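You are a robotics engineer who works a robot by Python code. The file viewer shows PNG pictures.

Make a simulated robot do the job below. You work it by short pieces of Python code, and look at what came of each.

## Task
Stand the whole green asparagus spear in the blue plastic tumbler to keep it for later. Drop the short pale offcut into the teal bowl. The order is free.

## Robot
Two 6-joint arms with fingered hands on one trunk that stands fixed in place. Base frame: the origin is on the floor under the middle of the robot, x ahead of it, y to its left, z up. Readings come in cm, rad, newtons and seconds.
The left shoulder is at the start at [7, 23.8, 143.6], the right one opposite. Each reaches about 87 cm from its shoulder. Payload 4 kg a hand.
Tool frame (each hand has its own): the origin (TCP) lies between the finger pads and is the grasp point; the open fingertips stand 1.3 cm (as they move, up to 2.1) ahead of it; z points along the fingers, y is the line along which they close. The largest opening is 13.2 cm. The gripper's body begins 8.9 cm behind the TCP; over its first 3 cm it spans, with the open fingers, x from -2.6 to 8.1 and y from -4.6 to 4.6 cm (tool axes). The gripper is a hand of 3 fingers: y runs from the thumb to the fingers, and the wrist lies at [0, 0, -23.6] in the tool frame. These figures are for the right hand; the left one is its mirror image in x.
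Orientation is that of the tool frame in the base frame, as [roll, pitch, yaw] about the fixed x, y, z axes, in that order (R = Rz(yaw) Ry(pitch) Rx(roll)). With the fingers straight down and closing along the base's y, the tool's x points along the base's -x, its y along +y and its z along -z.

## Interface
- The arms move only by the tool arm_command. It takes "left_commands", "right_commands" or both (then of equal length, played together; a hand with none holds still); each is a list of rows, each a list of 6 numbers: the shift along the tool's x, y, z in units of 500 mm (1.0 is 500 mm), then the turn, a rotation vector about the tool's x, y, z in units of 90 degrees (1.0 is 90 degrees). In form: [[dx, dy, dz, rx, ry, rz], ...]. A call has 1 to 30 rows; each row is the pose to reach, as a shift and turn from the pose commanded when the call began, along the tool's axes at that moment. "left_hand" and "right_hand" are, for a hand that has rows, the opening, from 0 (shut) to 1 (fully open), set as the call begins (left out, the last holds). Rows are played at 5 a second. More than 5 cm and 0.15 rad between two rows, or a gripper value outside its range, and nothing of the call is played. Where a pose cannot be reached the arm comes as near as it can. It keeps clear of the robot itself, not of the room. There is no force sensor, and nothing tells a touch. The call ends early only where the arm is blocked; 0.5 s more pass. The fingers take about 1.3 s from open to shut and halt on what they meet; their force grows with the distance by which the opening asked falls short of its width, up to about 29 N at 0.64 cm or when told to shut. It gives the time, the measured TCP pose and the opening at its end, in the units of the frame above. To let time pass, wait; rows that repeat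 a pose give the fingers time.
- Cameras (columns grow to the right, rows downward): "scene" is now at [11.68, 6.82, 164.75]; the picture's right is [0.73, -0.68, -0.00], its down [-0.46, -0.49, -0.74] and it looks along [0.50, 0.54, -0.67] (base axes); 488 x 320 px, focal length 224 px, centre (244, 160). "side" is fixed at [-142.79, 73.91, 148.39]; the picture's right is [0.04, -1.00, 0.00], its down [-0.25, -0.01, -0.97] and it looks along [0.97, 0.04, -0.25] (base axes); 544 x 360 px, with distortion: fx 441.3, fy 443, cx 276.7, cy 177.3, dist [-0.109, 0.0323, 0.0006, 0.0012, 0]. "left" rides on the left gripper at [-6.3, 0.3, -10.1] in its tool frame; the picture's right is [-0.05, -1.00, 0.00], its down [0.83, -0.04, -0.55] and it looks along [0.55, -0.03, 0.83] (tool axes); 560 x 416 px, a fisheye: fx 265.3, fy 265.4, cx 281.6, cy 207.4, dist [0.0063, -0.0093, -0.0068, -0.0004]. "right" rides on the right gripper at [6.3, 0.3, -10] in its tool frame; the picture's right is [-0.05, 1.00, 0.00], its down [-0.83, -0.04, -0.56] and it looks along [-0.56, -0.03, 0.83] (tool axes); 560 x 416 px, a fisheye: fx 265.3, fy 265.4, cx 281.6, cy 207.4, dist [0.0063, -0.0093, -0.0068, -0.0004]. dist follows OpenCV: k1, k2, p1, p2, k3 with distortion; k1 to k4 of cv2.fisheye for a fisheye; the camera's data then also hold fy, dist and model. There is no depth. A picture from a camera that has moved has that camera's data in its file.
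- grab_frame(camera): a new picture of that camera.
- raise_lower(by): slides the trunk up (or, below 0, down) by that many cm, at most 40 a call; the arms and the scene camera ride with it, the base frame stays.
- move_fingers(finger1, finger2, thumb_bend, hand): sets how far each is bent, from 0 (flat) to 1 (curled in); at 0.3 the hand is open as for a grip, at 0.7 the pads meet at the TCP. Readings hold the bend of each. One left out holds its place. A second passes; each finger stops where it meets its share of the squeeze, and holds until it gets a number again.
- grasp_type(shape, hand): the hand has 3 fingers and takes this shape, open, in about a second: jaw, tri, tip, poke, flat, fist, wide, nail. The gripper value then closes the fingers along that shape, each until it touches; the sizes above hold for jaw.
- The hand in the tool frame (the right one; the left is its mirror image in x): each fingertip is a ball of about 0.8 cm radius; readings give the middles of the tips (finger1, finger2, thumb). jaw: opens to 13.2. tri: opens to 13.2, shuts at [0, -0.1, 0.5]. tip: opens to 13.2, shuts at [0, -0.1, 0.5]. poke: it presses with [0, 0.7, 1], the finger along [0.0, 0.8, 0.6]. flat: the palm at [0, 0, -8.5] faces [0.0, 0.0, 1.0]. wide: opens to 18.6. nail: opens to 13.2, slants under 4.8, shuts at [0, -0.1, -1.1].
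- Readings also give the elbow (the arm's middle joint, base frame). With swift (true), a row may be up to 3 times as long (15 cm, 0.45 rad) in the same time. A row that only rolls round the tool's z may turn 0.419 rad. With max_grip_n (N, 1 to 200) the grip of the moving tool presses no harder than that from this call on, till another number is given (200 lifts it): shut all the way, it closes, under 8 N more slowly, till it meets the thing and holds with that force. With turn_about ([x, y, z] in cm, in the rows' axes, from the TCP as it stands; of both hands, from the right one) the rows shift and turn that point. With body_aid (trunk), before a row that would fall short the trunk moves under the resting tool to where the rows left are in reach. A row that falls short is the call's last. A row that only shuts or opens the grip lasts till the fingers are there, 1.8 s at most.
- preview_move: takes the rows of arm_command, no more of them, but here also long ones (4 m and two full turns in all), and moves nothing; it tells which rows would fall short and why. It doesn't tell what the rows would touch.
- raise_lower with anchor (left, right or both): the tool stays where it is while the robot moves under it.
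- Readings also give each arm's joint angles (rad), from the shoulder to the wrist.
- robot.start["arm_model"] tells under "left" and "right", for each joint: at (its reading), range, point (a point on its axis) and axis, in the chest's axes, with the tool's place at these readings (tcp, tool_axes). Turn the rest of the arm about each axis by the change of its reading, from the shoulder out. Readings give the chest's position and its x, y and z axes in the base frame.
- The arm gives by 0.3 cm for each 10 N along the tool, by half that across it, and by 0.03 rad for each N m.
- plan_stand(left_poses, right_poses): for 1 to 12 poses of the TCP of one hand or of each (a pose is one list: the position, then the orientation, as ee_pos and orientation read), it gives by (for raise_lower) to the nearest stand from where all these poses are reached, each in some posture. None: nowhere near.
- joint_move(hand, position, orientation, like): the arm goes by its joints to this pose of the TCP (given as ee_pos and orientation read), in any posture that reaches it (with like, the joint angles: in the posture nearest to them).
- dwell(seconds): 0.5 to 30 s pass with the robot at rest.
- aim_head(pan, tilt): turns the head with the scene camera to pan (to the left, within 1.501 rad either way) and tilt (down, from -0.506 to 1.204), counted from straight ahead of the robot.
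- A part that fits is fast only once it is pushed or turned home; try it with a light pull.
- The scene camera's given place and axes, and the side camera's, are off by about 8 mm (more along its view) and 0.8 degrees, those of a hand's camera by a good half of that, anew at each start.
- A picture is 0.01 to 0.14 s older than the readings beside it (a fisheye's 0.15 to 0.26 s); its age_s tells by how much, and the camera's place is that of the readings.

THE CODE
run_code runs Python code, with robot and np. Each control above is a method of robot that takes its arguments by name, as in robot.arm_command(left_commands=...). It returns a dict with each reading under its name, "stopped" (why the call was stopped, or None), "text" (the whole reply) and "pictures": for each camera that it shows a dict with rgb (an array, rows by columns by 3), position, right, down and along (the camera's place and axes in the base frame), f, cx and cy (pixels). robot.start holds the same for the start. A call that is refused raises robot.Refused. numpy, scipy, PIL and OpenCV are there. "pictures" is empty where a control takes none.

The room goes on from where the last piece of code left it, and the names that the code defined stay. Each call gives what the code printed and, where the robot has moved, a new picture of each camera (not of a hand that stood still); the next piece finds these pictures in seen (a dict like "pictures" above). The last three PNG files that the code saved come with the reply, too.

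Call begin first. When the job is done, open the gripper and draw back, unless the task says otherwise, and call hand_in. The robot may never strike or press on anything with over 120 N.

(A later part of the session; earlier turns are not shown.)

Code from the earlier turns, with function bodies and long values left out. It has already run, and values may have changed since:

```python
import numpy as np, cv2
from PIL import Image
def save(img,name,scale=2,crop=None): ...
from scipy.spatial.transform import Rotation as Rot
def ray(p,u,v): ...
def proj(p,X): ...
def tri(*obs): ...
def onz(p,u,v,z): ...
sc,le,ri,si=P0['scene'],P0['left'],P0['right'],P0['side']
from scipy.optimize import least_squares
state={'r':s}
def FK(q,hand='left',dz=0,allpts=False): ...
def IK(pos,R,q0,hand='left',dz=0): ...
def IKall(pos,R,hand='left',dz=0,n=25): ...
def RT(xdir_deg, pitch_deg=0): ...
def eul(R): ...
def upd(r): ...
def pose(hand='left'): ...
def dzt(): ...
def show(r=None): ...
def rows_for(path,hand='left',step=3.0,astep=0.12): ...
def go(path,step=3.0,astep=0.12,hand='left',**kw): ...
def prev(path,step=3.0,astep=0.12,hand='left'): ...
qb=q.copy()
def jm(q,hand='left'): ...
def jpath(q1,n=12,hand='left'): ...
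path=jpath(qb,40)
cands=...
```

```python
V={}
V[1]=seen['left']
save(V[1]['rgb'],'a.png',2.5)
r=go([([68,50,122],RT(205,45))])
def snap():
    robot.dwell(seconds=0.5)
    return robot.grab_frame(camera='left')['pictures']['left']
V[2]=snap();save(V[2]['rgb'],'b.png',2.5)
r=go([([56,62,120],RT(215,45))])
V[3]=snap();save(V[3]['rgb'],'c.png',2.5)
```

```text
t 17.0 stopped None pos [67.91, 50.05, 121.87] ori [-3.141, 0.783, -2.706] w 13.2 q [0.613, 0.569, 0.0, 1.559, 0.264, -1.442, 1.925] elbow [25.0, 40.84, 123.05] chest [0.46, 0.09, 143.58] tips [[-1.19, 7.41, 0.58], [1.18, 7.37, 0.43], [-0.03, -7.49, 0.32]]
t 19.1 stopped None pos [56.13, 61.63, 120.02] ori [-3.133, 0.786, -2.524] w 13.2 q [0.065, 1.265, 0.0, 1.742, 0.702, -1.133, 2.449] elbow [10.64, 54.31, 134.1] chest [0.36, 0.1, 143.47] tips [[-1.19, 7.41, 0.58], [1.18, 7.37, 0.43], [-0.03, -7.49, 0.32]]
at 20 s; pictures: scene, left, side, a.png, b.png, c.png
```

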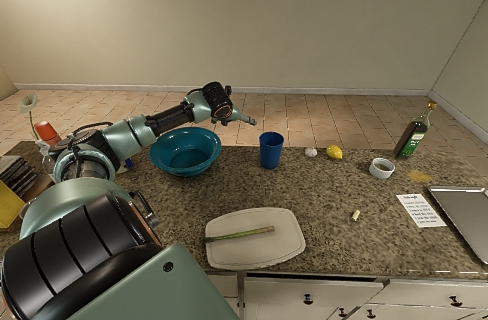

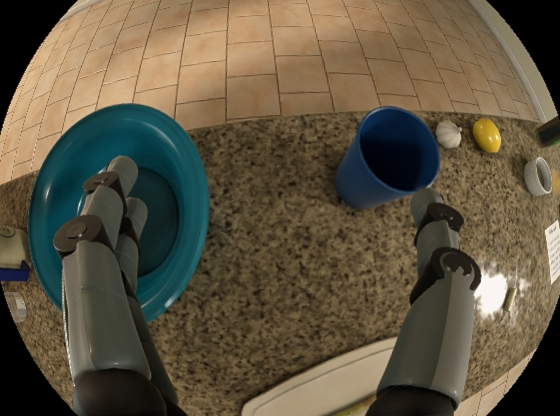

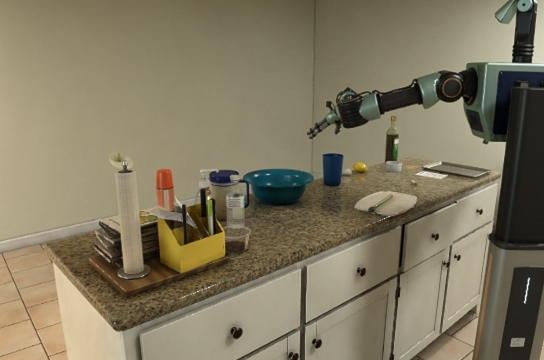

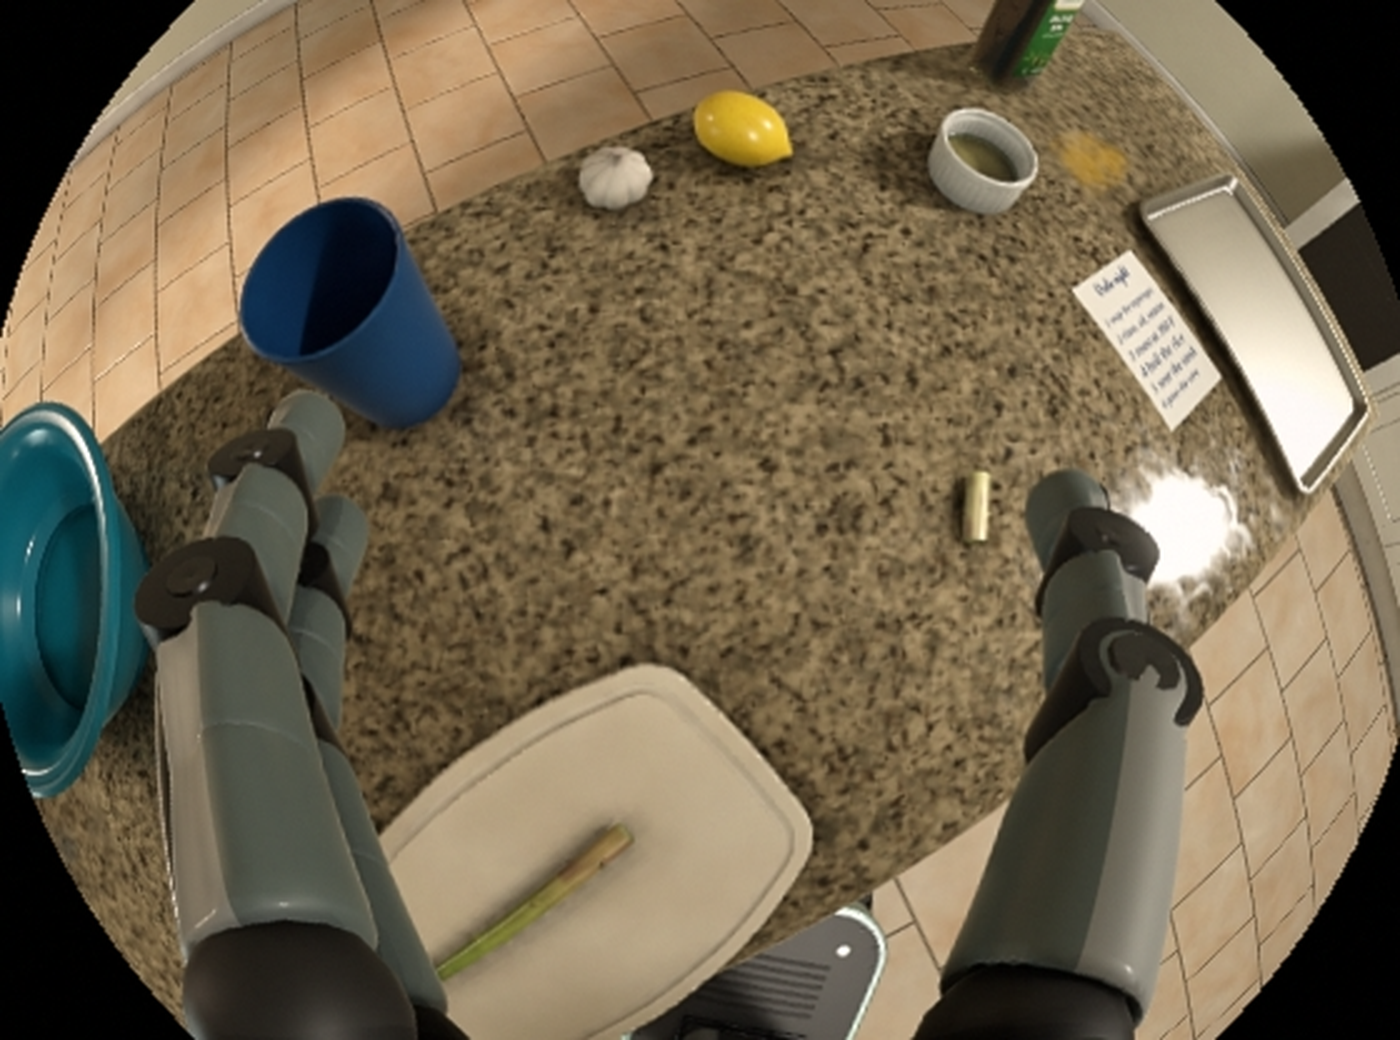

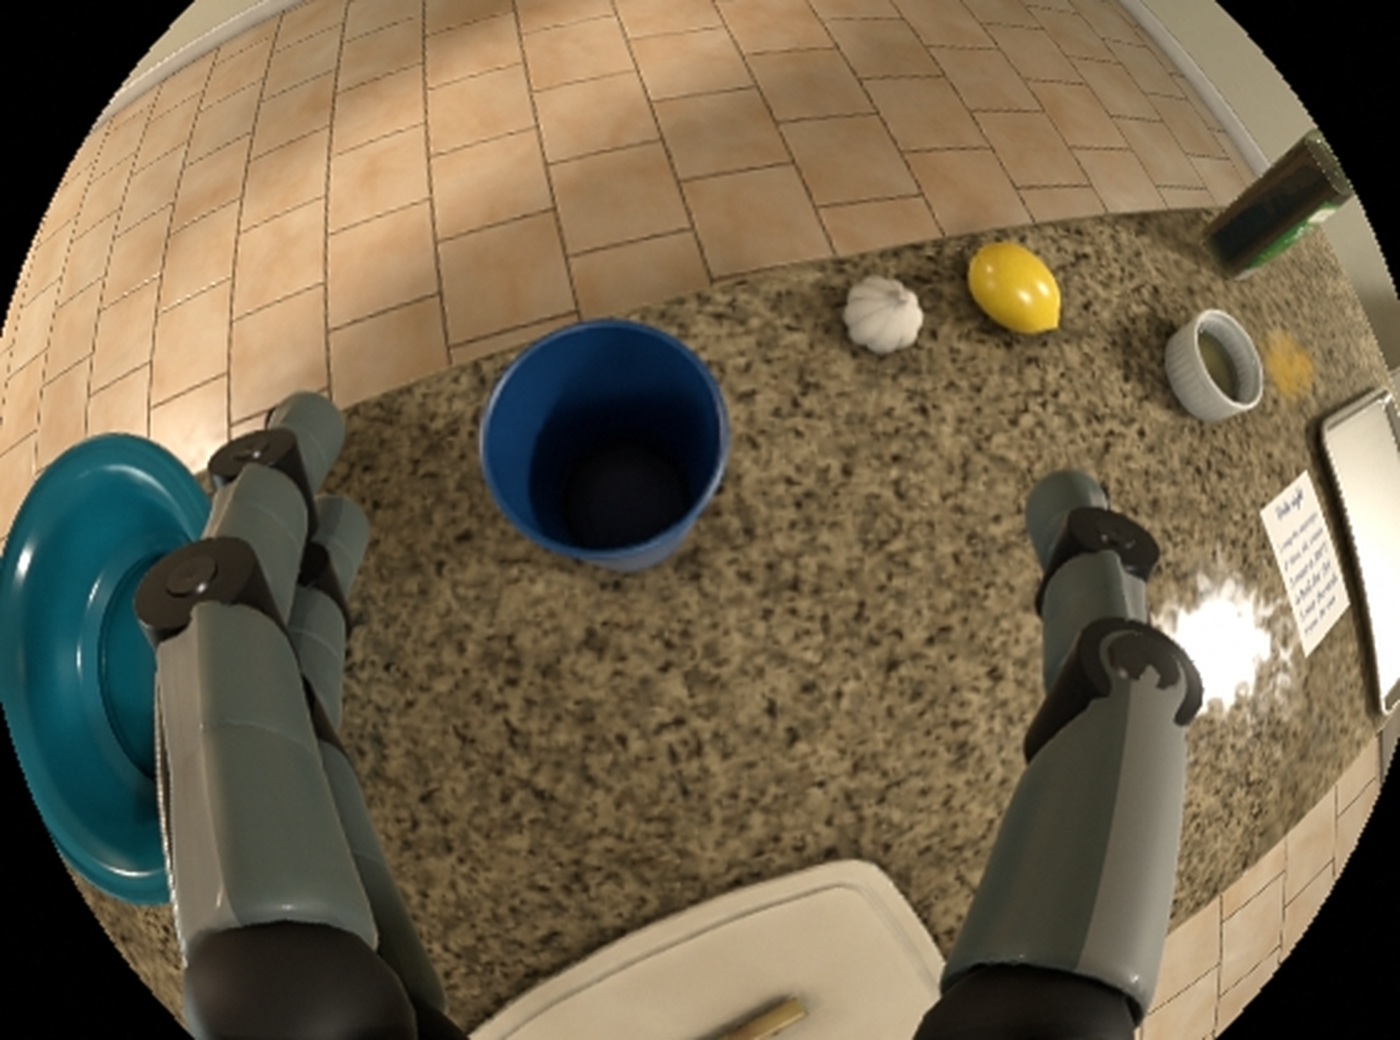

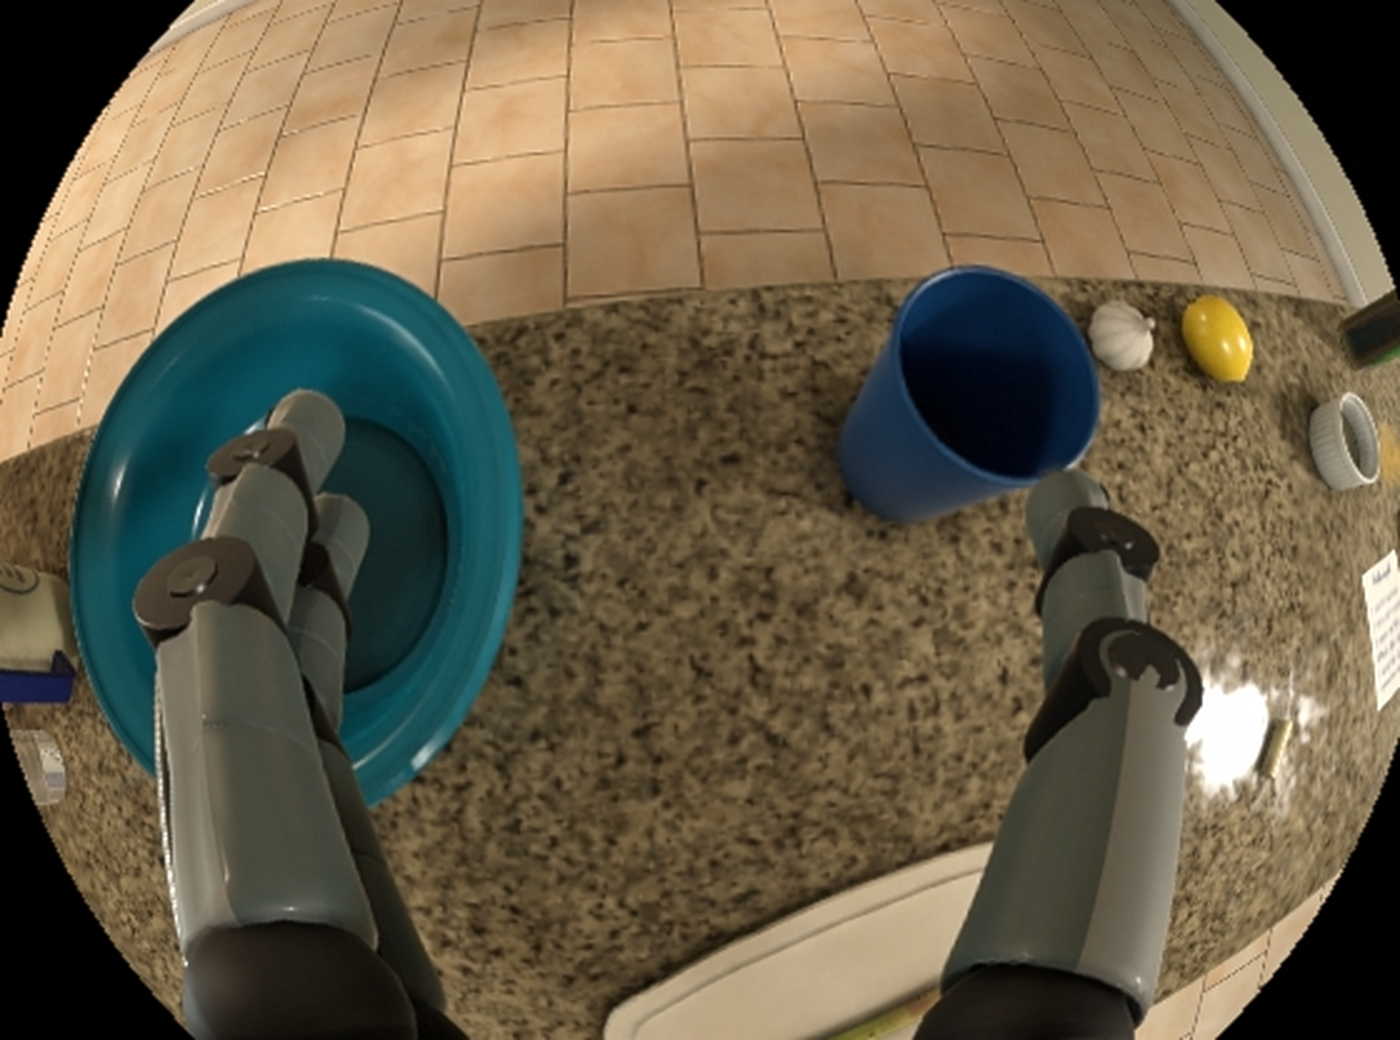

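```python
def fitcircle(obs,x0):
    def f(x):
        return np.array([np.hypot(*(onz(p,u/2.5-0.3,v/2.5-0.3,x[2])[:2]-x[:2]))-x[3] for p,pts in obs for u,v in pts])
    r=least_squares(f,x0);return r.x,np.abs(r.fun).max()
rimT=[(V[1],[(350,198),(240,305),(290,362),(400,235),(275,238),(385,305)]),(V[2],[(610,319),(481,440),(729,435),(600,562),(520,355),(690,520)]),(V[3],[(965,265),(1101,400),(893,345),(1020,485),(930,440),(1060,310)])]
rimB=[(V[3],[(330,258),(523,520),(70,560),(150,345),(470,345),(450,735)]),(V[2],[(110,433),(130,903),(200,475),(20,510)]),(le,[(154,180),(300,342),(461,130),(200,295),(420,255)])]
print(fitcircle(rimT,[74,55,105,5]),fitcircle(rimB,[45,81,100,15]))
print(tri((V[1],980/2.5,473/2.5),(V[3],1283/2.5,720/2.5),(ri,1249/2.5,452/2.5)),tri((V[1],976/2.5,541/2.5),(V[3],1268/2.5,775/2.5),(ri,1262/2.5,390/2.5)))
r=go([([62,40,120],RT(200,40)),([70,15,113],RT(185,35))])
V[4]=snap();save(V[4]['rgb'],'a.png',2.5)
```

```text
(array([ 71.65,  56.3 , 107.37,   5.28]), np.float64(0.3004989047280935)) (array([ 44.54,  82.17, 102.66,  15.59]), np.float64(0.9693100571555036))
(array([77.04, 14.96, 93.02]), array([0.3 , 0.2 , 0.48])) (array([72.13, 14.26, 93.23]), array([0.34, 0.06, 0.4 ]))
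t 24.3 stopped None pos [69.93, 15.44, 112.72] ori [3.141, 0.609, -3.053] w 13.2 q [0.602, -0.253, 0.0, 1.468, -0.311, -1.464, 1.677] elbow [26.91, 15.57, 119.56] chest [0.55, -0.16, 143.49] tips [[-1.19, 7.41, 0.58], [1.18, 7.37, 0.43], [-0.03, -7.49, 0.32]]
at 25 s; pictures: scene, left, side, a.png
```

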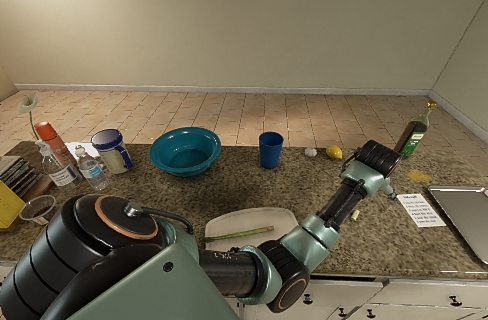

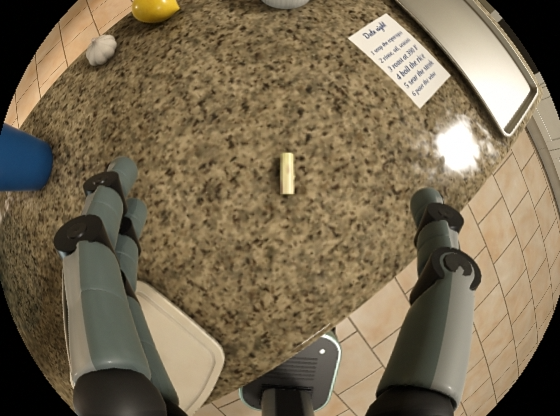

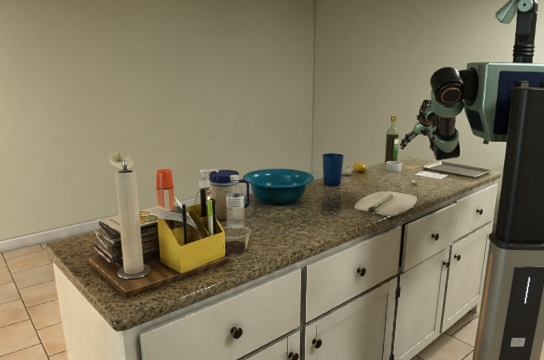

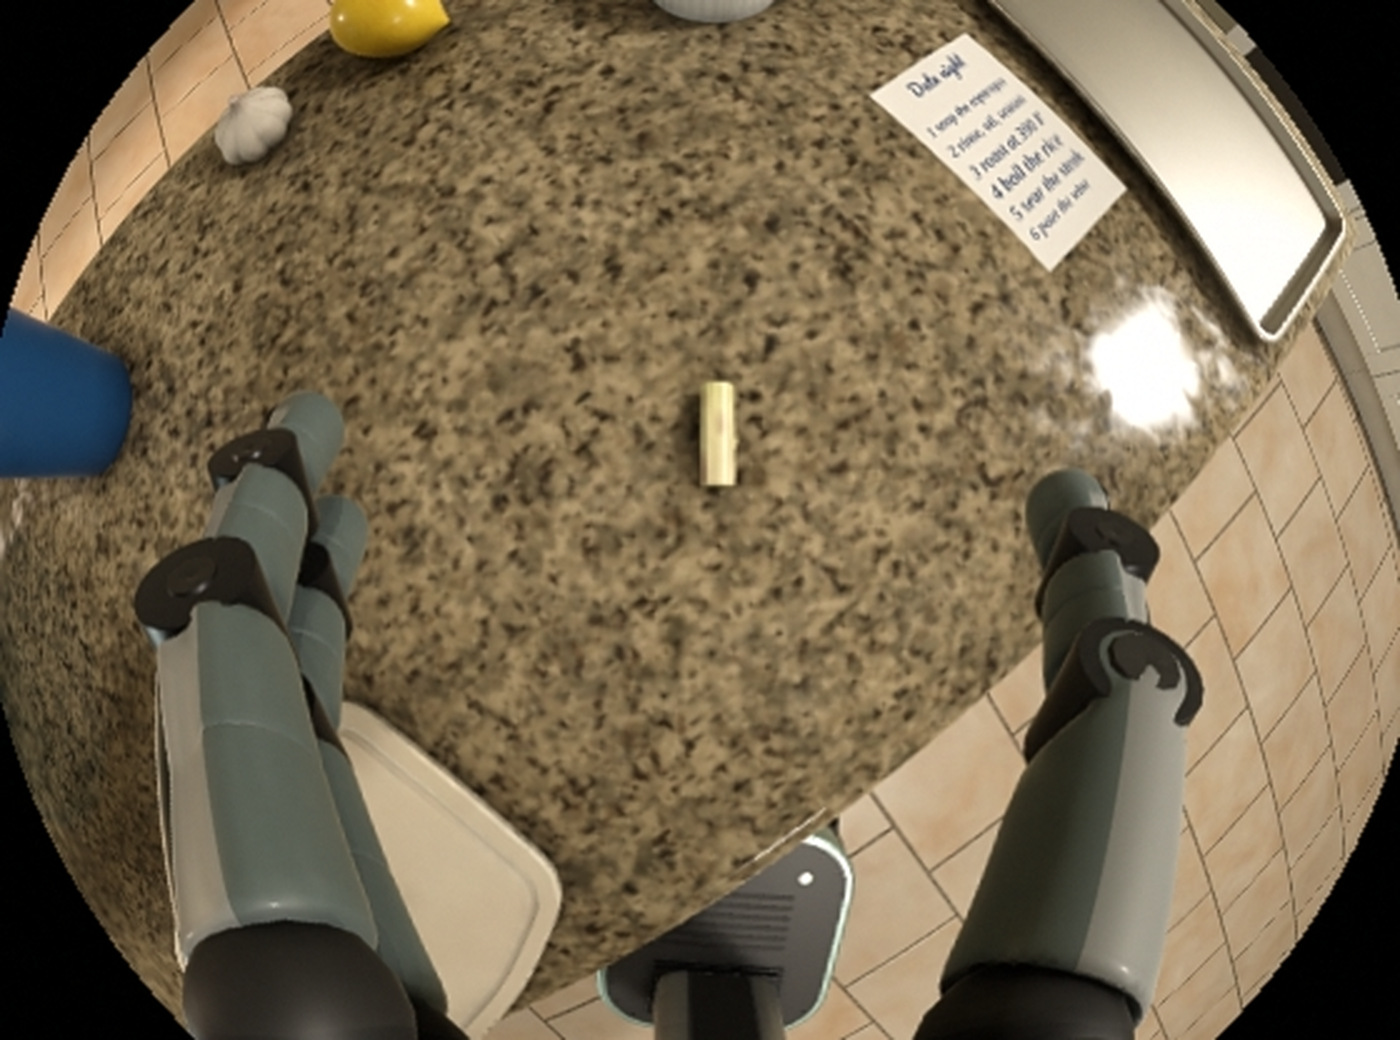

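```python
for k,(p,R) in enumerate([([70,17,106],RT(150,30)),([68,22,107],RT(225,25)),([66,22,104],RT(185,10)),([72,20,106],RT(185,60))]):
    print(IK(np.array(p),R,state['r']['left_joint angles'],dz=dzt()))
```

```text
(array([ 0.65, -0.02,  0.  ,  1.23,  0.24, -1.42,  1.07]), np.float64(2.23749444469686e-14))
(array([ 0.72, -0.19,  0.  ,  1.15, -0.47, -1.58,  2.38]), np.float64(3.4091387263310676e-13))
(array([ 0.73, -0.04,  0.  ,  1.1 , -0.05, -1.67,  1.68]), np.float64(3.4781116083680823e-12))
(array([ 0.33, -0.14,  0.  ,  1.44, -0.28, -0.73,  1.73]), np.float64(1.1331146833224978e-11))
at 25 s; pictures: none, as the robot has not moved
```

```python
for k,(p,R) in enumerate([([70,17,106],RT(150,30)),([68,22,107],RT(225,25)),([66,22,104],RT(185,10)),([72,20,106],RT(185,60))]):
    go([(p,R)]);V[5+k]=snap()
V[0]=le
def rays(p,uv):
    uv=np.asarray(uv,float);xd=(uv[:,0]-p['cx'])/p['f'];yd=(uv[:,1]-p['cy'])/p['fy'];td=np.hypot(xd,yd)+1e-12;k=p['dist'];t=td.copy()
    for _ in range(30): t=td/(1+k[0]*t**2+k[1]*t**4+k[2]*t**6+k[3]*t**8)
    return np.c_[np.sin(t)*xd/td,np.sin(t)*yd/td,np.cos(t)]
def camR(p):
    M=np.c_[p['right'],p['down'],p['along']];U,S,Vt=np.linalg.svd(M);return U@Vt
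def projv(p,X):
    c=(X-p['position'])@camR(p);r=np.hypot(c[...,0],c[...,1])+1e-12;t=np.arctan2(r,c[...,2]);k=p['dist']
    td=t*(1+k[0]*t**2+k[1]*t**4+k[2]*t**6+k[3]*t**8)
    return np.stack([p['cx']+p['f']*td*c[...,0]/r,p['cy']+p['fy']*td*c[...,1]/r],-1),t
def ortho(p,z,x0,x1,y0,y1,res=0.1):
    xs=np.arange(x0,x1,res);ys=np.arange(y1,y0,-res);X,Y=np.meshgrid(xs,ys)
    uv,t=projv(p,np.stack([X,Y,np.full_like(X,z)],-1))
    im=cv2.remap(p['rgb'],uv[...,0].astype('f4'),uv[...,1].astype('f4'),cv2.INTER_CUBIC)
    im[t>1.05]=0
    return im
ims=[ortho(V[k],92,50,100,-10,50,0.125) for k in (1,2,4,5,6,7)]
Image.fromarray(np.vstack([np.hstack(ims[:3]),np.hstack(ims[3:])])).save('a.png')
```

```text
t 26.6 stopped None pos [70.15, 17.1, 106.08] ori [-3.141, 0.522, 2.621] w 13.2 q [0.639, -0.019, 0.0, 1.258, 0.234, -1.433, 1.08] elbow [28.44, 23.11, 119.71] chest [0.58, -0.12, 143.49] tips [[-1.19, 7.41, 0.58], [1.18, 7.37, 0.43], [-0.03, -7.49, 0.32]]
t 29.7 stopped None pos [67.96, 22.0, 106.96] ori [-3.139, 0.444, -2.357] w 13.2 q [0.695, -0.192, 0.0, 1.197, -0.485, -1.593, 2.372] elbow [29.43, 17.61, 121.3] chest [0.58, -0.15, 143.49] tips [[-1.19, 7.41, 0.58], [1.18, 7.37, 0.43], [-0.03, -7.49, 0.32]]
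t 32.1 stopped None pos [65.92, 21.99, 104.06] ori [-3.136, 0.173, -3.058] w 13.2 q [0.716, -0.042, 0.0, 1.15, -0.049, -1.691, 1.67] elbow [30.45, 22.19, 121.33] chest [0.56, -0.13, 143.49] tips [[-1.19, 7.41, 0.58], [1.18, 7.37, 0.43], [-0.03, -7.49, 0.32]]
t 34.6 stopped None pos [71.9, 19.88, 106.02] ori [3.131, 1.044, -3.059] w 13.2 q [0.319, -0.15, 0.0, 1.466, -0.288, -0.747, 1.726] elbow [19.75, 18.77, 114.07] chest [0.46, -0.04, 143.62] tips [[-1.19, 7.41, 0.58], [1.18, 7.37, 0.43], [-0.03, -7.49, 0.32]]
at 35 s; pictures: scene, left, side, a.png
```

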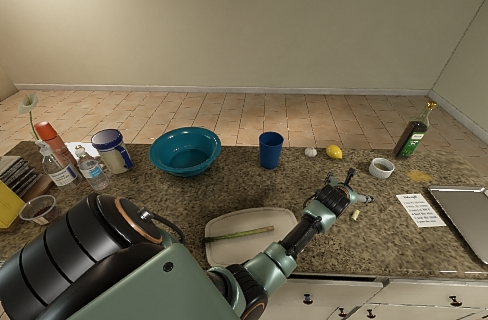

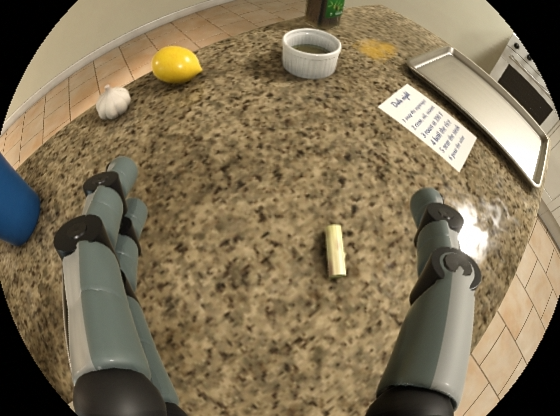

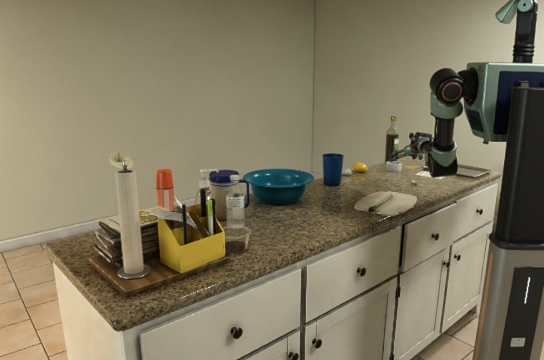

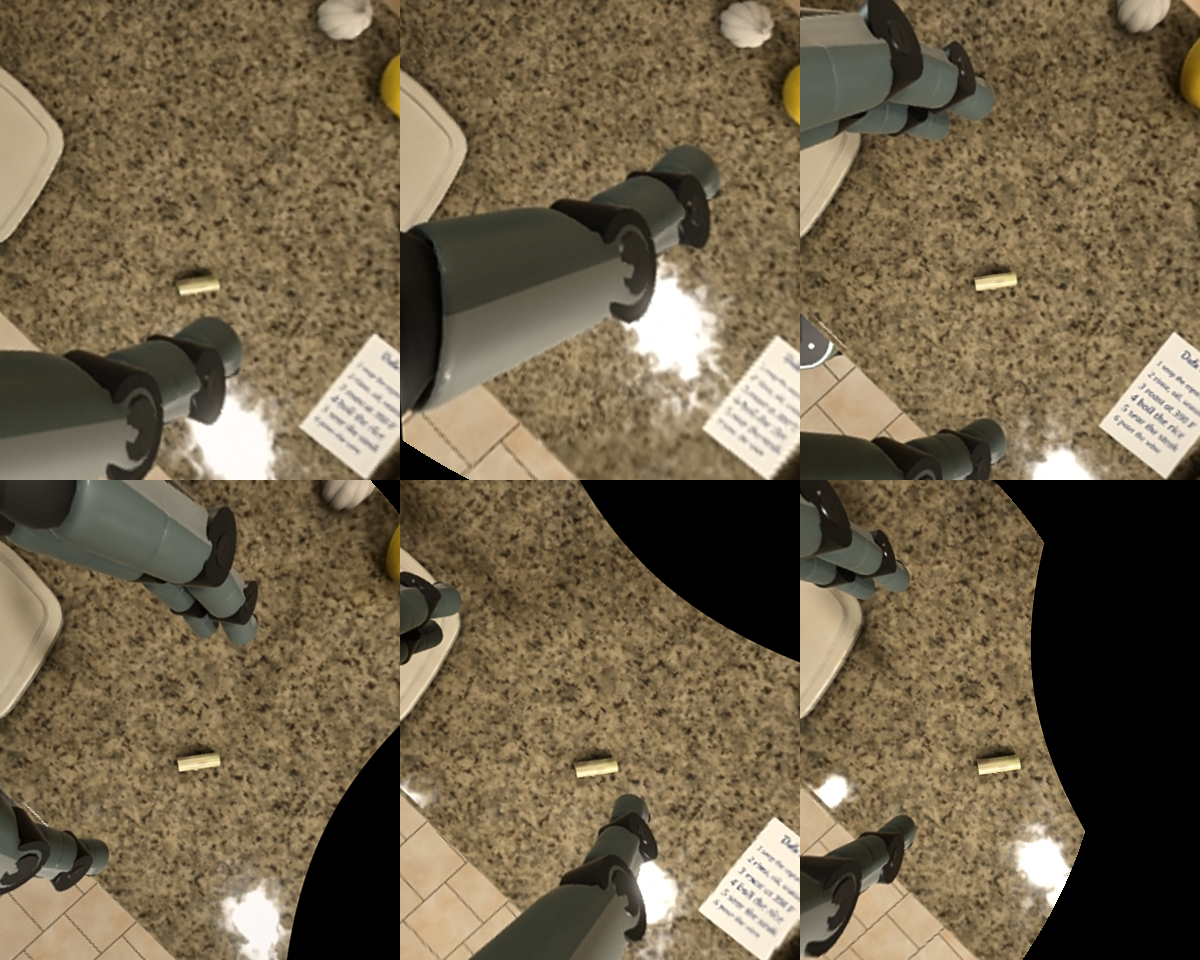

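```python
def matches(keys,z=92,box=(15,105,-15,85),res=0.125):
    x0,x1,y0,y1=box
    O={k:cv2.cvtColor(ortho(V[k],z,*box,res),cv2.COLOR_RGB2GRAY) for k in keys}
    out=[];h=16;sr=12
    H,W=O[keys[0]].shape
    for i,a in enumerate(keys):
        for b in keys[i+1:]:
            for yy in range(40,H-40,30):
                for xx in range(40,W-40,30):
                    X=x0+xx*res;Y=y1-yy*res
                    if X*0.69+Y*0.724<46 or X*0.69+Y*0.724>96: continue
                    T=O[a][yy-h:yy+h+1,xx-h:xx+h+1];S=O[b][yy-h-sr:yy+h+1+sr,xx-h-sr:xx+h+1+sr]
                    if T.min()==0 or S.min()==0 or T.max()>215 or T.std()<8: continue
                    if cv2.Laplacian(cv2.GaussianBlur(T,(0,0),1),cv2.CV_32F).std()<2.5: continue
                    M=cv2.matchTemplate(S,T,cv2.TM_CCOEFF_NORMED);_,mx,_,(u,v)=cv2.minMaxLoc(M)
                    if mx<0.8 or u in(0,2*sr) or v in(0,2*sr): continue
                    du=0.5*(M[v,u-1]-M[v,u+1])/(M[v,u-1]-2*mx+M[v,u+1]);dv=0.5*(M[v-1,u]-M[v+1,u])/(M[v-1,u]-2*mx+M[v+1,u])
                    A=np.array([X,Y,z]);B=A+[(u+du-sr)*res,-(v+dv-sr)*res,0]
                    da=(A-V[a]['position'])@camR(V[a]);db=(B-V[b]['position'])@camR(V[b])
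                    out.append((a,b,da/np.linalg.norm(da),db/np.linalg.norm(db)))
    return out
def calib(ms):
    Ra=np.array([camR(V[m[0]]) for m in ms]);Rb=np.array([camR(V[m[1]]) for m in ms])
    pa=np.array([V[m[0]]['position'] for m in ms]);pb=np.array([V[m[1]]['position'] for m in ms])
    da=np.array([m[2] for m in ms]);db=np.array([m[3] for m in ms])
    def f(x):
        dR=Rot.from_rotvec(x[3:6]).as_matrix()
        def hit(R,p,d):
            o=p+R@x[:3];w=np.einsum('nij,nj->ni',R,d@dR.T);return o+w*((x[6]-o[:,2])/w[:,2])[:,None]
        return np.r_[(hit(Ra,pa,da)-hit(Rb,pb,db))[:,:2].ravel(),x[:3]*0.3,x[3:6]*15]
    r=least_squares(f,[0,0,0,0,0,0,92.],loss='soft_l1',f_scale=0.1)
    print(len(ms),'before',np.median(np.abs(f(np.array([0,0,0,0,0,0,92.])))),'after',np.median(np.abs(r.fun)))
    return r.x
ms=matches(list(range(9)))
cal=calib(ms);print(cal[:3],np.degrees(cal[3:6]),cal[6])
def fix(p):
    R=camR(p);q=dict(p);q['position']=p['position']+R@cal[:3];R2=R@Rot.from_rotvec(cal[3:6]).as_matrix()
    q['right'],q['down'],q['along']=R2.T;return q
```

```text
2001 before 0.33151340484620206 after 0.06264083081833505
[ 0.3  -0.28  0.45] [-0.03  0.24  0.57] 92.08666655372103
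at 35 s; pictures: none, as the robot has not moved
```

```python
rimT2=[(fix(p),pts) for p,pts in rimT];rimB2=[(fix(p),pts) for p,pts in rimB]
print(fitcircle(rimT2,[74,55,105,5]),fitcircle(rimB2,[45,81,100,15]))
def grid(im,x0,x1,y0,y1,res,step=1):
    im=im.copy()
    for x in np.arange(np.ceil(x0),x1,step):
        u=int(round((x-x0)/res));cv2.line(im,(u,0),(u,6),(255,0,0),1)
        if int(x)%2==0: cv2.putText(im,str(int(x)),(u-8,18),0,0.35,(255,255,255),1)
    for y in np.arange(np.ceil(y0),y1,step):
        v=int(round((y1-y)/res));cv2.line(im,(0,v),(6,v),(255,0,0),1)
        if int(y)%2==0: cv2.putText(im,str(int(y)),(8,v+4),0,0.35,(255,255,255),1)
    return im
ims=[]
for k in (1,4,5,6,7,8):
    im=ortho(fix(V[k]),92.9,70,80,10,18,0.025)
    m=((im[...,0]>165)&(im[...,1]>150)).astype('u1');n,lab,st,ce=cv2.connectedComponentsWithStats(m);j=1+np.argmax(st[1:,4])
    rect=cv2.minAreaRect(np.argwhere(lab==j)[:,::-1].astype('f4'))
    print(k,70+rect[0][0]*.025,18-rect[0][1]*.025,np.array(rect[1])*.025,rect[2])
    ims.append(grid(im,70,80,10,18,0.025))
Image.fromarray(np.vstack([np.hstack(ims[:3]),np.hstack(ims[3:])])).save('a.png')
# fingertip check
p=fix(V[8]);pp,RR=pose()
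im=cv2.resize(V[8]['rgb'],None,fx=2.5,fy=2.5,interpolation=cv2.INTER_CUBIC)
for t in state['r']['left_fingertips']:
    X=pp+RR@np.array(t)
    for cam,col in((V[8],(255,0,0)),(p,(0,255,0))):
        uv=proj(cam,X)*2.5+0.75;rad=0.8/np.linalg.norm(X-cam['position'])*265*2.5
        cv2.circle(im,tuple(int(round(a)) for a in uv),int(rad),col,1)
Image.fromarray(im[300:700,150:1250]).save('b.png')
for dz in (0,-10,-15,-20,-25):
    for pt in (15,20,25,30,35):
        q,e=IK(np.array([74.7,14.2,92.8]),RT(187,pt),[0.8,-0.18,0,0.8,-0.19,-1.1,1.7],dz=dz);print(dz,pt,q,round(e,2),FK(q,dz=dz,allpts=True)[2][3])
```

```text
(array([ 72.33,  56.05, 106.81,   5.32]), np.float64(0.2621933393592766)) (array([ 45.21,  81.84, 102.13,  15.67]), np.float64(0.5332233601913963))
1 74.73433876037598 14.0914737701416 [1.39 4.95] 83.774169921875
4 74.58144569396973 14.33311653137207 [1.59 5.03] 83.45370483398438
5 74.62226486206055 14.204194641113281 [1.54 5.01] 83.45370483398438
6 74.68649978637696 14.069500350952149 [1.41 5.03] 81.8698959350586
7 74.66668243408203 14.193231582641602 [1.39 5.02] 81.11934661865234
8 74.74318504333496 14.321192169189453 [1.47 5.09] 80.78897094726562
0 15 [ 1.02 -0.15  0.    0.19 -0.17 -0.86  1.89] 3.49 [ 35.66  19.09 129.78]
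0 20 [ 1.01 -0.16  0.    0.19 -0.21 -0.8   1.92] 2.47 [ 35.43  18.87 129.39]
0 25 [ 0.99 -0.16  0.    0.19 -0.27 -0.73  1.96] 1.52 [ 35.15  18.64 128.94]
0 30 [ 0.97 -0.17  0.    0.19 -0.34 -0.66  2.02] 0.65 [ 34.83  18.38 128.42]
0 35 [ 0.88 -0.18  0.    0.31 -0.41 -0.64  2.06] 0.0 [ 33.34  18.09 126.09]
-10 15 [ 1.19 -0.16  0.    0.19 -0.14 -1.1   1.88] 0.82 [ 37.49  18.72 124.61]
-10 20 [ 1.05 -0.17  0.    0.43 -0.19 -1.15  1.88] 0.0 [ 35.93  18.34 120.64]
-10 25 [ 0.9  -0.19  0.    0.68 -0.24 -1.17  1.86] 0.0 [ 33.57  17.88 116.51]
-10 30 [ 0.8  -0.2   0.    0.83 -0.28 -1.14  1.85] 0.0 [ 31.65  17.44 114.  ]
-10 35 [ 0.72 -0.21  0.    0.94 -0.32 -1.07  1.85] 0.0 [ 29.89  17.03 112.11]
-15 15 [ 1.23 -0.16  0.    0.27 -0.13 -1.25  1.87] 0.0 [ 37.81  18.58 120.86]
-15 20 [ 1.01 -0.18  0.    0.66 -0.19 -1.34  1.84] 0.0 [ 35.37  18.05 114.59]
-15 25 [ 0.9  -0.2   0.    0.84 -0.23 -1.33  1.83] 0.0 [ 33.55  17.56 111.59]
-15 30 [ 0.81 -0.21  0.    0.97 -0.28 -1.28  1.82] 0.0 [ 31.83  17.07 109.36]
-15 35 [ 0.73 -0.23  0.    1.07 -0.32 -1.22  1.81] 0.0 [ 30.17  16.59 107.55]
-20 15 [ 1.18 -0.17  0.    0.52 -0.14 -1.45  1.84] 0.0 [ 37.36  18.37 114.39]
-20 20 [ 1.04 -0.19  0.    0.77 -0.19 -1.48  1.83] 0.0 [ 35.69  17.85 110.34]
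-20 25 [ 0.94 -0.2   0.    0.93 -0.23 -1.45  1.81] 0.0 [ 34.11  17.31 107.59]
-20 30 [ 0.85 -0.22  0.    1.05 -0.27 -1.4   1.8 ] 0.0 [ 32.55  16.77 105.42]
-20 35 [ 0.78 -0.24  0.    1.15 -0.31 -1.34  1.79] 0.0 [ 30.97  16.23 103.6 ]
-25 15 [ 1.22 -0.17  0.    0.6  -0.13 -1.57  1.83] 0.0 [ 37.71  18.27 110.69]
-25 20 [ 1.09 -0.19  0.    0.82 -0.18 -1.58  1.82] 0.0 [ 36.37  17.73 106.96]
-25 25 [ 1.   -0.21  0.    0.98 -0.23 -1.56  1.8 ] 0.0 [ 35.01  17.16 104.26]
-25 30 [ 0.91 -0.23  0.    1.1  -0.27 -1.52  1.78] 0.0 [ 33.59  16.58 102.05]
-25 35 [ 0.84 -0.25  0.    1.21 -0.31 -1.45  1.77] 0.0 [ 32.13  15.99 100.16]
at 35 s; pictures: a.png, b.png
```

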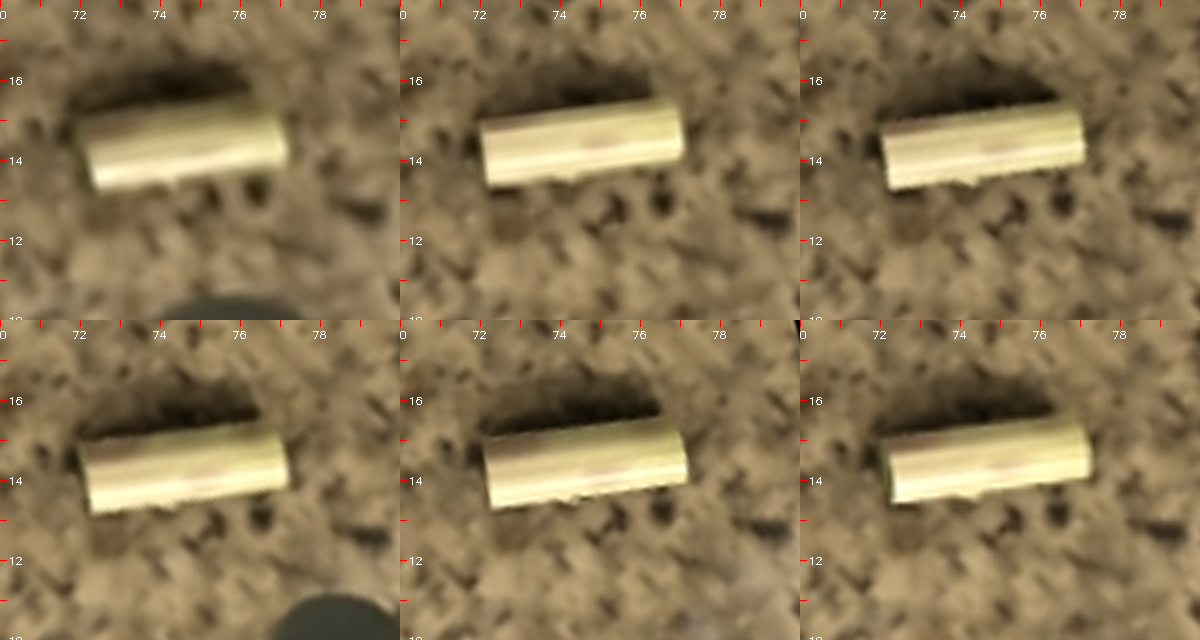

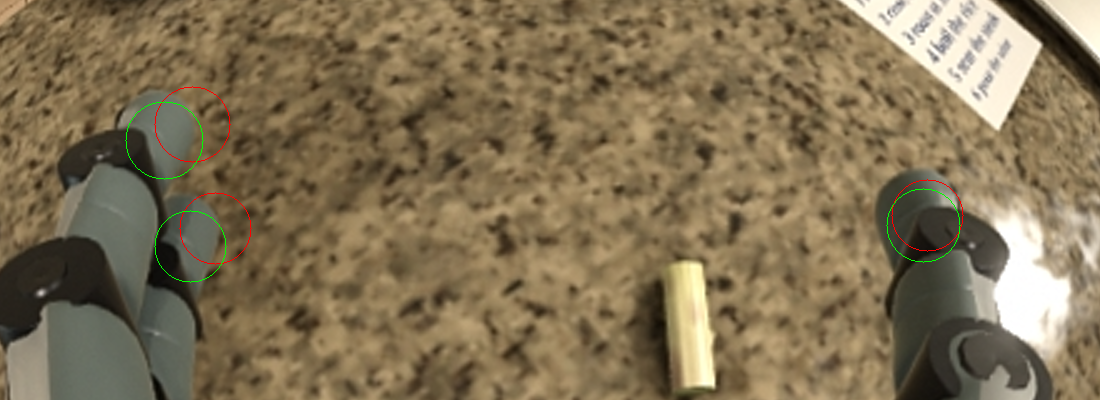

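```python
go([([71,16,104],RT(188,30))])
r=upd(robot.raise_lower(by=-17,anchor='left'));show();print(r['right_ee_pos'],r['right_elbow'])
ims=[]
for sh in ('tip','nail'):
    r=upd(robot.grasp_type(shape=sh,hand='left'));show()
    r=upd(robot.arm_command(left_commands=[[0]*6]*2,left_hand=0.25));show()
    ims.append(snap()['rgb'])
Image.fromarray(np.hstack(ims)).save('a.png')
```

```text
t 36.7 stopped None pos [71.12, 16.02, 104.04] ori [-3.139, 0.522, -2.999] w 13.2 q [0.623, -0.201, 0.0, 1.192, -0.279, -1.307, 1.791] elbow [27.63, 17.31, 119.88] chest [0.53, 0.04, 143.37] tips [[-1.19, 7.41, 0.58], [1.18, 7.37, 0.43], [-0.03, -7.49, 0.32]]
t 39.8 stopped None pos [71.08, 16.13, 103.95] ori [-3.138, 0.524, -2.999] w 13.2 q [0.838, -0.229, 0.0, 1.382, -0.288, -1.703, 1.728] elbow [31.98, 16.77, 107.92] chest [0.52, -0.11, 126.65] tips [[-1.19, 7.41, 0.58], [1.18, 7.37, 0.43], [-0.03, -7.49, 0.32]]
[65.66, -23.84, 99.12] [35.42, -23.83, 111.5]
t 40.7 stopped None pos [70.99, 16.14, 103.82] ori [-3.138, 0.524, -2.999] w 13.2 q [0.836, -0.229, 0.0, 1.382, -0.288, -1.703, 1.73] elbow [32.17, 16.33, 108.09] chest [0.52, -0.11, 126.65] tips [[-1.19, 7.41, 0.58], [1.18, 7.37, 0.43], [-0.03, -7.49, 0.32]]
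t 43.1 stopped None pos [70.99, 16.14, 103.81] ori [-3.138, 0.524, -2.999] w 3.1 q [0.836, -0.229, 0.0, 1.382, -0.288, -1.703, 1.73] elbow [32.17, 16.33, 108.09] chest [0.52, -0.11, 126.65] tips [[-1.18, 2.49, 0.51], [1.14, 2.41, 0.5], [0.07, -2.47, 0.34]]
t 44.5 stopped None pos [70.99, 16.14, 103.8] ori [-3.138, 0.524, -2.999] w 13.15 q [0.836, -0.229, 0.0, 1.382, -0.288, -1.703, 1.73] elbow [32.17, 16.33, 108.09] chest [0.52, -0.11, 126.65] tips [[-1.21, 7.21, 0.62], [1.21, 7.31, 0.6], [0.03, -7.33, 0.51]]
t 47.0 stopped None pos [70.99, 16.13, 103.8] ori [-3.138, 0.524, -2.999] w 3.26 q [0.836, -0.229, 0.0, 1.382, -0.288, -1.703, 1.73] elbow [32.17, 16.33, 108.09] chest [0.52, -0.11, 126.65] tips [[-1.22, 2.43, -1.03], [1.26, 2.45, -1.02], [0.06, -2.52, -1.26]]
at 47 s; pictures: scene, right, left, side, a.png
```

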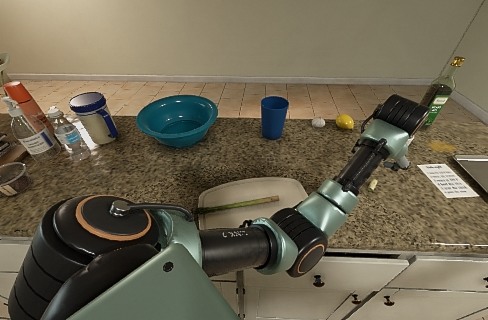

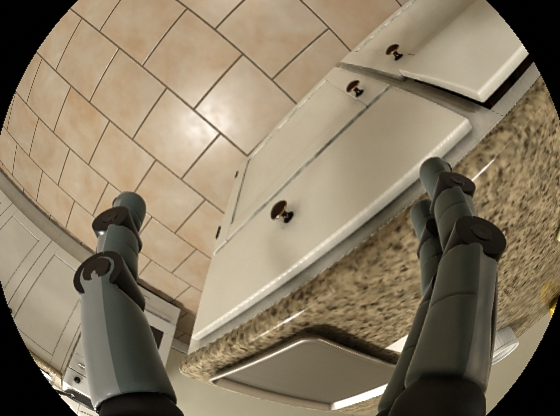

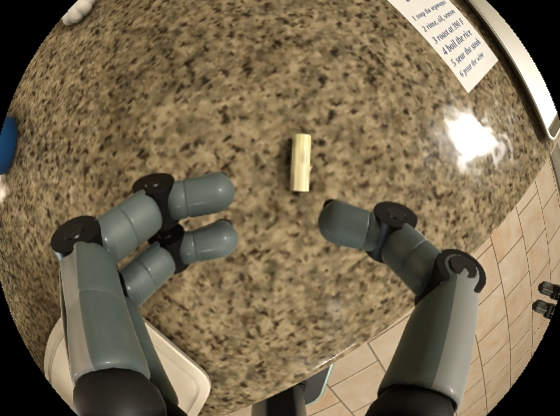

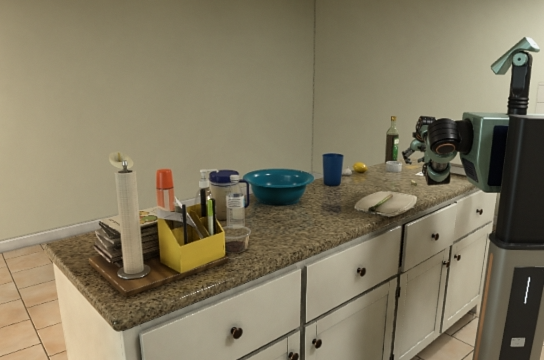

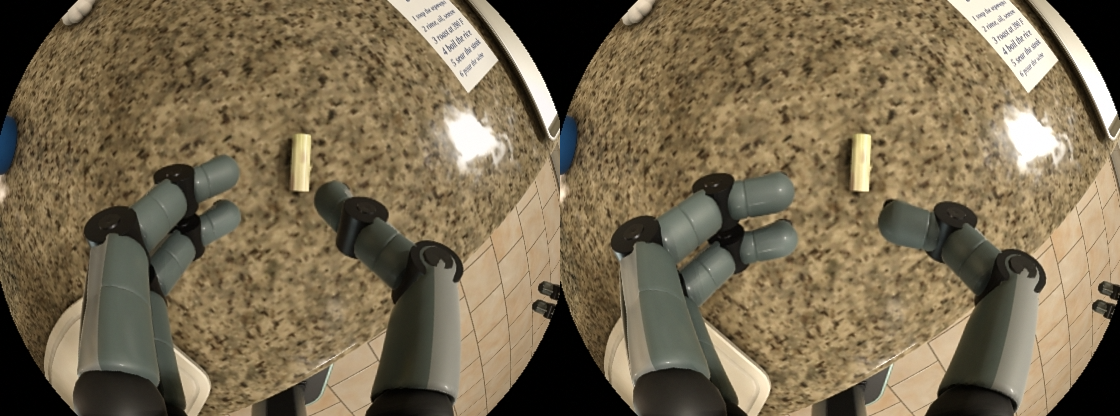

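```python
r=upd(robot.grasp_type(shape='tip',hand='left'))
Rg=RT(188,16)
oc=np.array([74.65,14.3,92.95])
pg=np.array([oc[0],oc[1],93.75]);pg[:2]-=(Rg@[0,0,0.45])[:2]
print(pg)
prev([(pg+[0,0,3],Rg),(pg,Rg)])
r=go([(pg+[0,0,3],Rg)],step=2,left_hand=0.33)
def overlay(cam,extra=[],sc=3,crop=(130,90,450,330),name='a.png'):
    p=fix(cam);pp,RR=pose()
    im=cv2.resize(cam['rgb'],None,fx=sc,fy=sc,interpolation=cv2.INTER_CUBIC)
    for t in state['r']['left_fingertips']:
        X=pp+RR@np.array(t);uv=proj(p,X)*sc+(sc-1)/2;rad=0.8/np.linalg.norm(X-p['position'])*265*sc
        cv2.circle(im,tuple(int(round(a)) for a in uv),int(rad),(0,255,0),1)
    for X in extra:
        uv=proj(p,X)*sc+(sc-1)/2;cv2.drawMarker(im,tuple(int(round(a)) for a in uv),(255,0,0),0,12,1)
    Image.fromarray(im[crop[1]*sc:crop[3]*sc,crop[0]*sc:crop[2]*sc]).save(name)
V[9]=snap();ax=np.array([np.cos(.14),np.sin(.14),0])
overlay(V[9],[oc,oc+2.5*ax,oc-2.5*ax])
```

```text
[74.53 14.28 93.75]
4 every row is in reach
left fingertips at the last pose, as now bent (base frame): [[74.9, 21.7, 93.7], [72.6, 21.4, 93.2], [75.8, 6.9, 93.6]]
t 49.9 stopped None pos [74.57, 14.29, 97.08] ori [3.14, 0.275, -3.006] w 5.25 q [1.124, -0.178, 0.0, 0.672, -0.157, -1.534, 1.843] elbow [36.95, 18.2, 115.86] chest [0.53, -0.1, 126.65] tips [[-1.17, 3.11, 0.5], [1.24, 3.2, 0.65], [0.06, -3.89, 0.48]]
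at 51 s; pictures: scene, left, side, a.png
```

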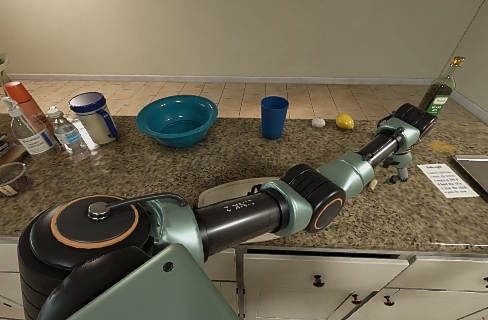

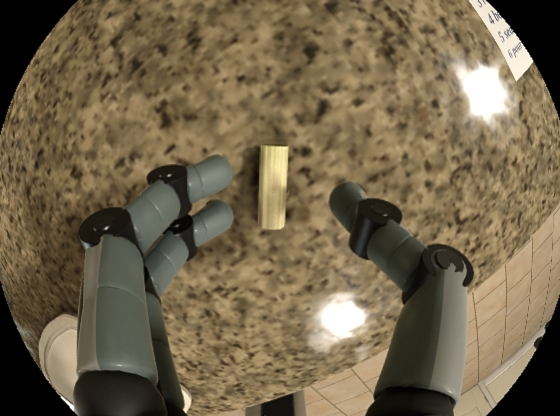

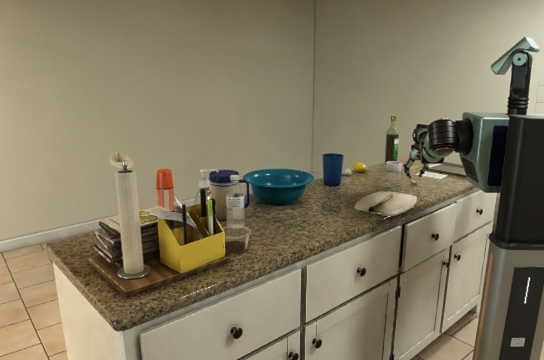

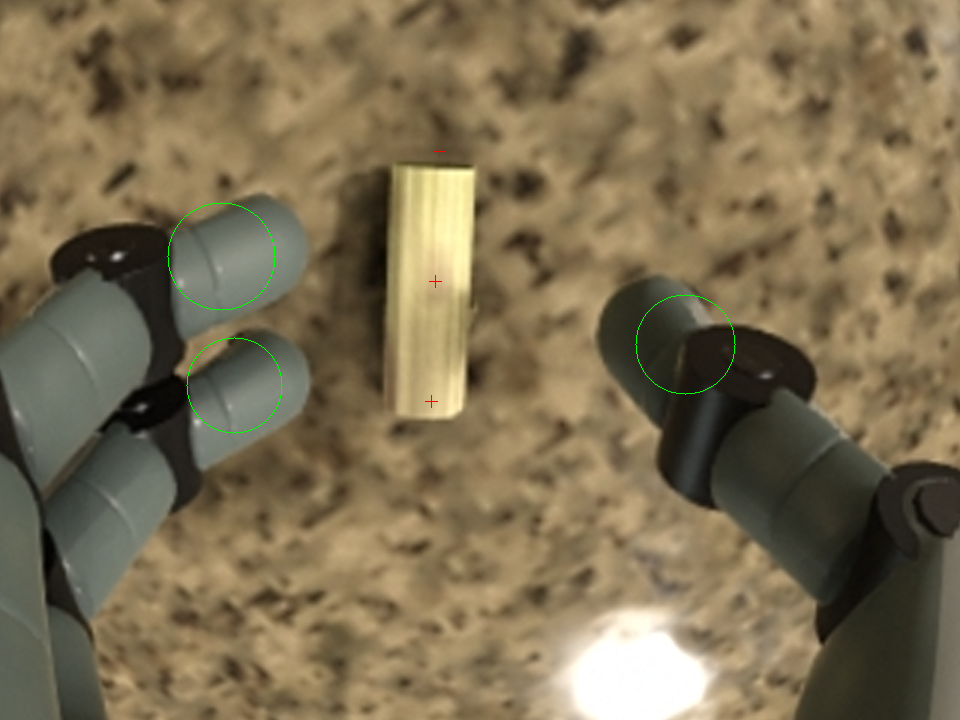

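```python
def snap():
    upd(robot.dwell(seconds=0.5))
    return robot.grab_frame(camera='left')['pictures']['left']
def tipsW():
    pp,RR=pose();return np.array([pp+RR@np.array(t) for t in state['r']['left_fingertips']])
V[9]=snap();show();print(tipsW())
r=go([(pg+[0,0,0.7],Rg)],step=0.7)
V[10]=snap();show();print(tipsW())
overlay(V[10],[oc,oc+2.5*ax,oc-2.5*ax])
```

```text
t 51.0 stopped None pos [74.6, 14.29, 97.07] ori [3.14, 0.275, -3.006] w 4.36 q [1.124, -0.178, 0.0, 0.674, -0.155, -1.534, 1.843] elbow [36.95, 18.2, 115.86] chest [0.55, -0.1, 126.65] tips [[-1.18, 3.05, 0.41], [1.29, 3.08, 0.55], [0.03, -3.15, 0.41]]
[[75.42 17.48 97.  ]
 [73.1  17.19 96.2 ]
 [75.11 11.18 96.66]]
t 52.8 stopped None pos [74.44, 14.35, 94.35] ori [3.14, 0.28, -2.999] w 4.36 q [1.091, -0.176, 0.0, 0.653, -0.162, -1.477, 1.852] elbow [36.34, 18.07, 114.75] chest [0.55, -0.1, 126.64] tips [[-1.18, 3.05, 0.41], [1.29, 3.08, 0.55], [0.03, -3.15, 0.41]]
t 53.3 stopped None pos [74.46, 14.33, 94.38] ori [3.14, 0.28, -2.999] w 4.36 q [1.093, -0.176, 0.0, 0.651, -0.162, -1.475, 1.852] elbow [36.17, 17.99, 115.09] chest [0.55, -0.11, 126.65] tips [[-1.18, 3.05, 0.41], [1.29, 3.08, 0.55], [0.03, -3.15, 0.41]]
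[[75.26 17.53 94.32]
 [72.94 17.22 93.5 ]
 [74.99 11.22 93.97]]
at 53 s; pictures: scene, left, side, a.png
```

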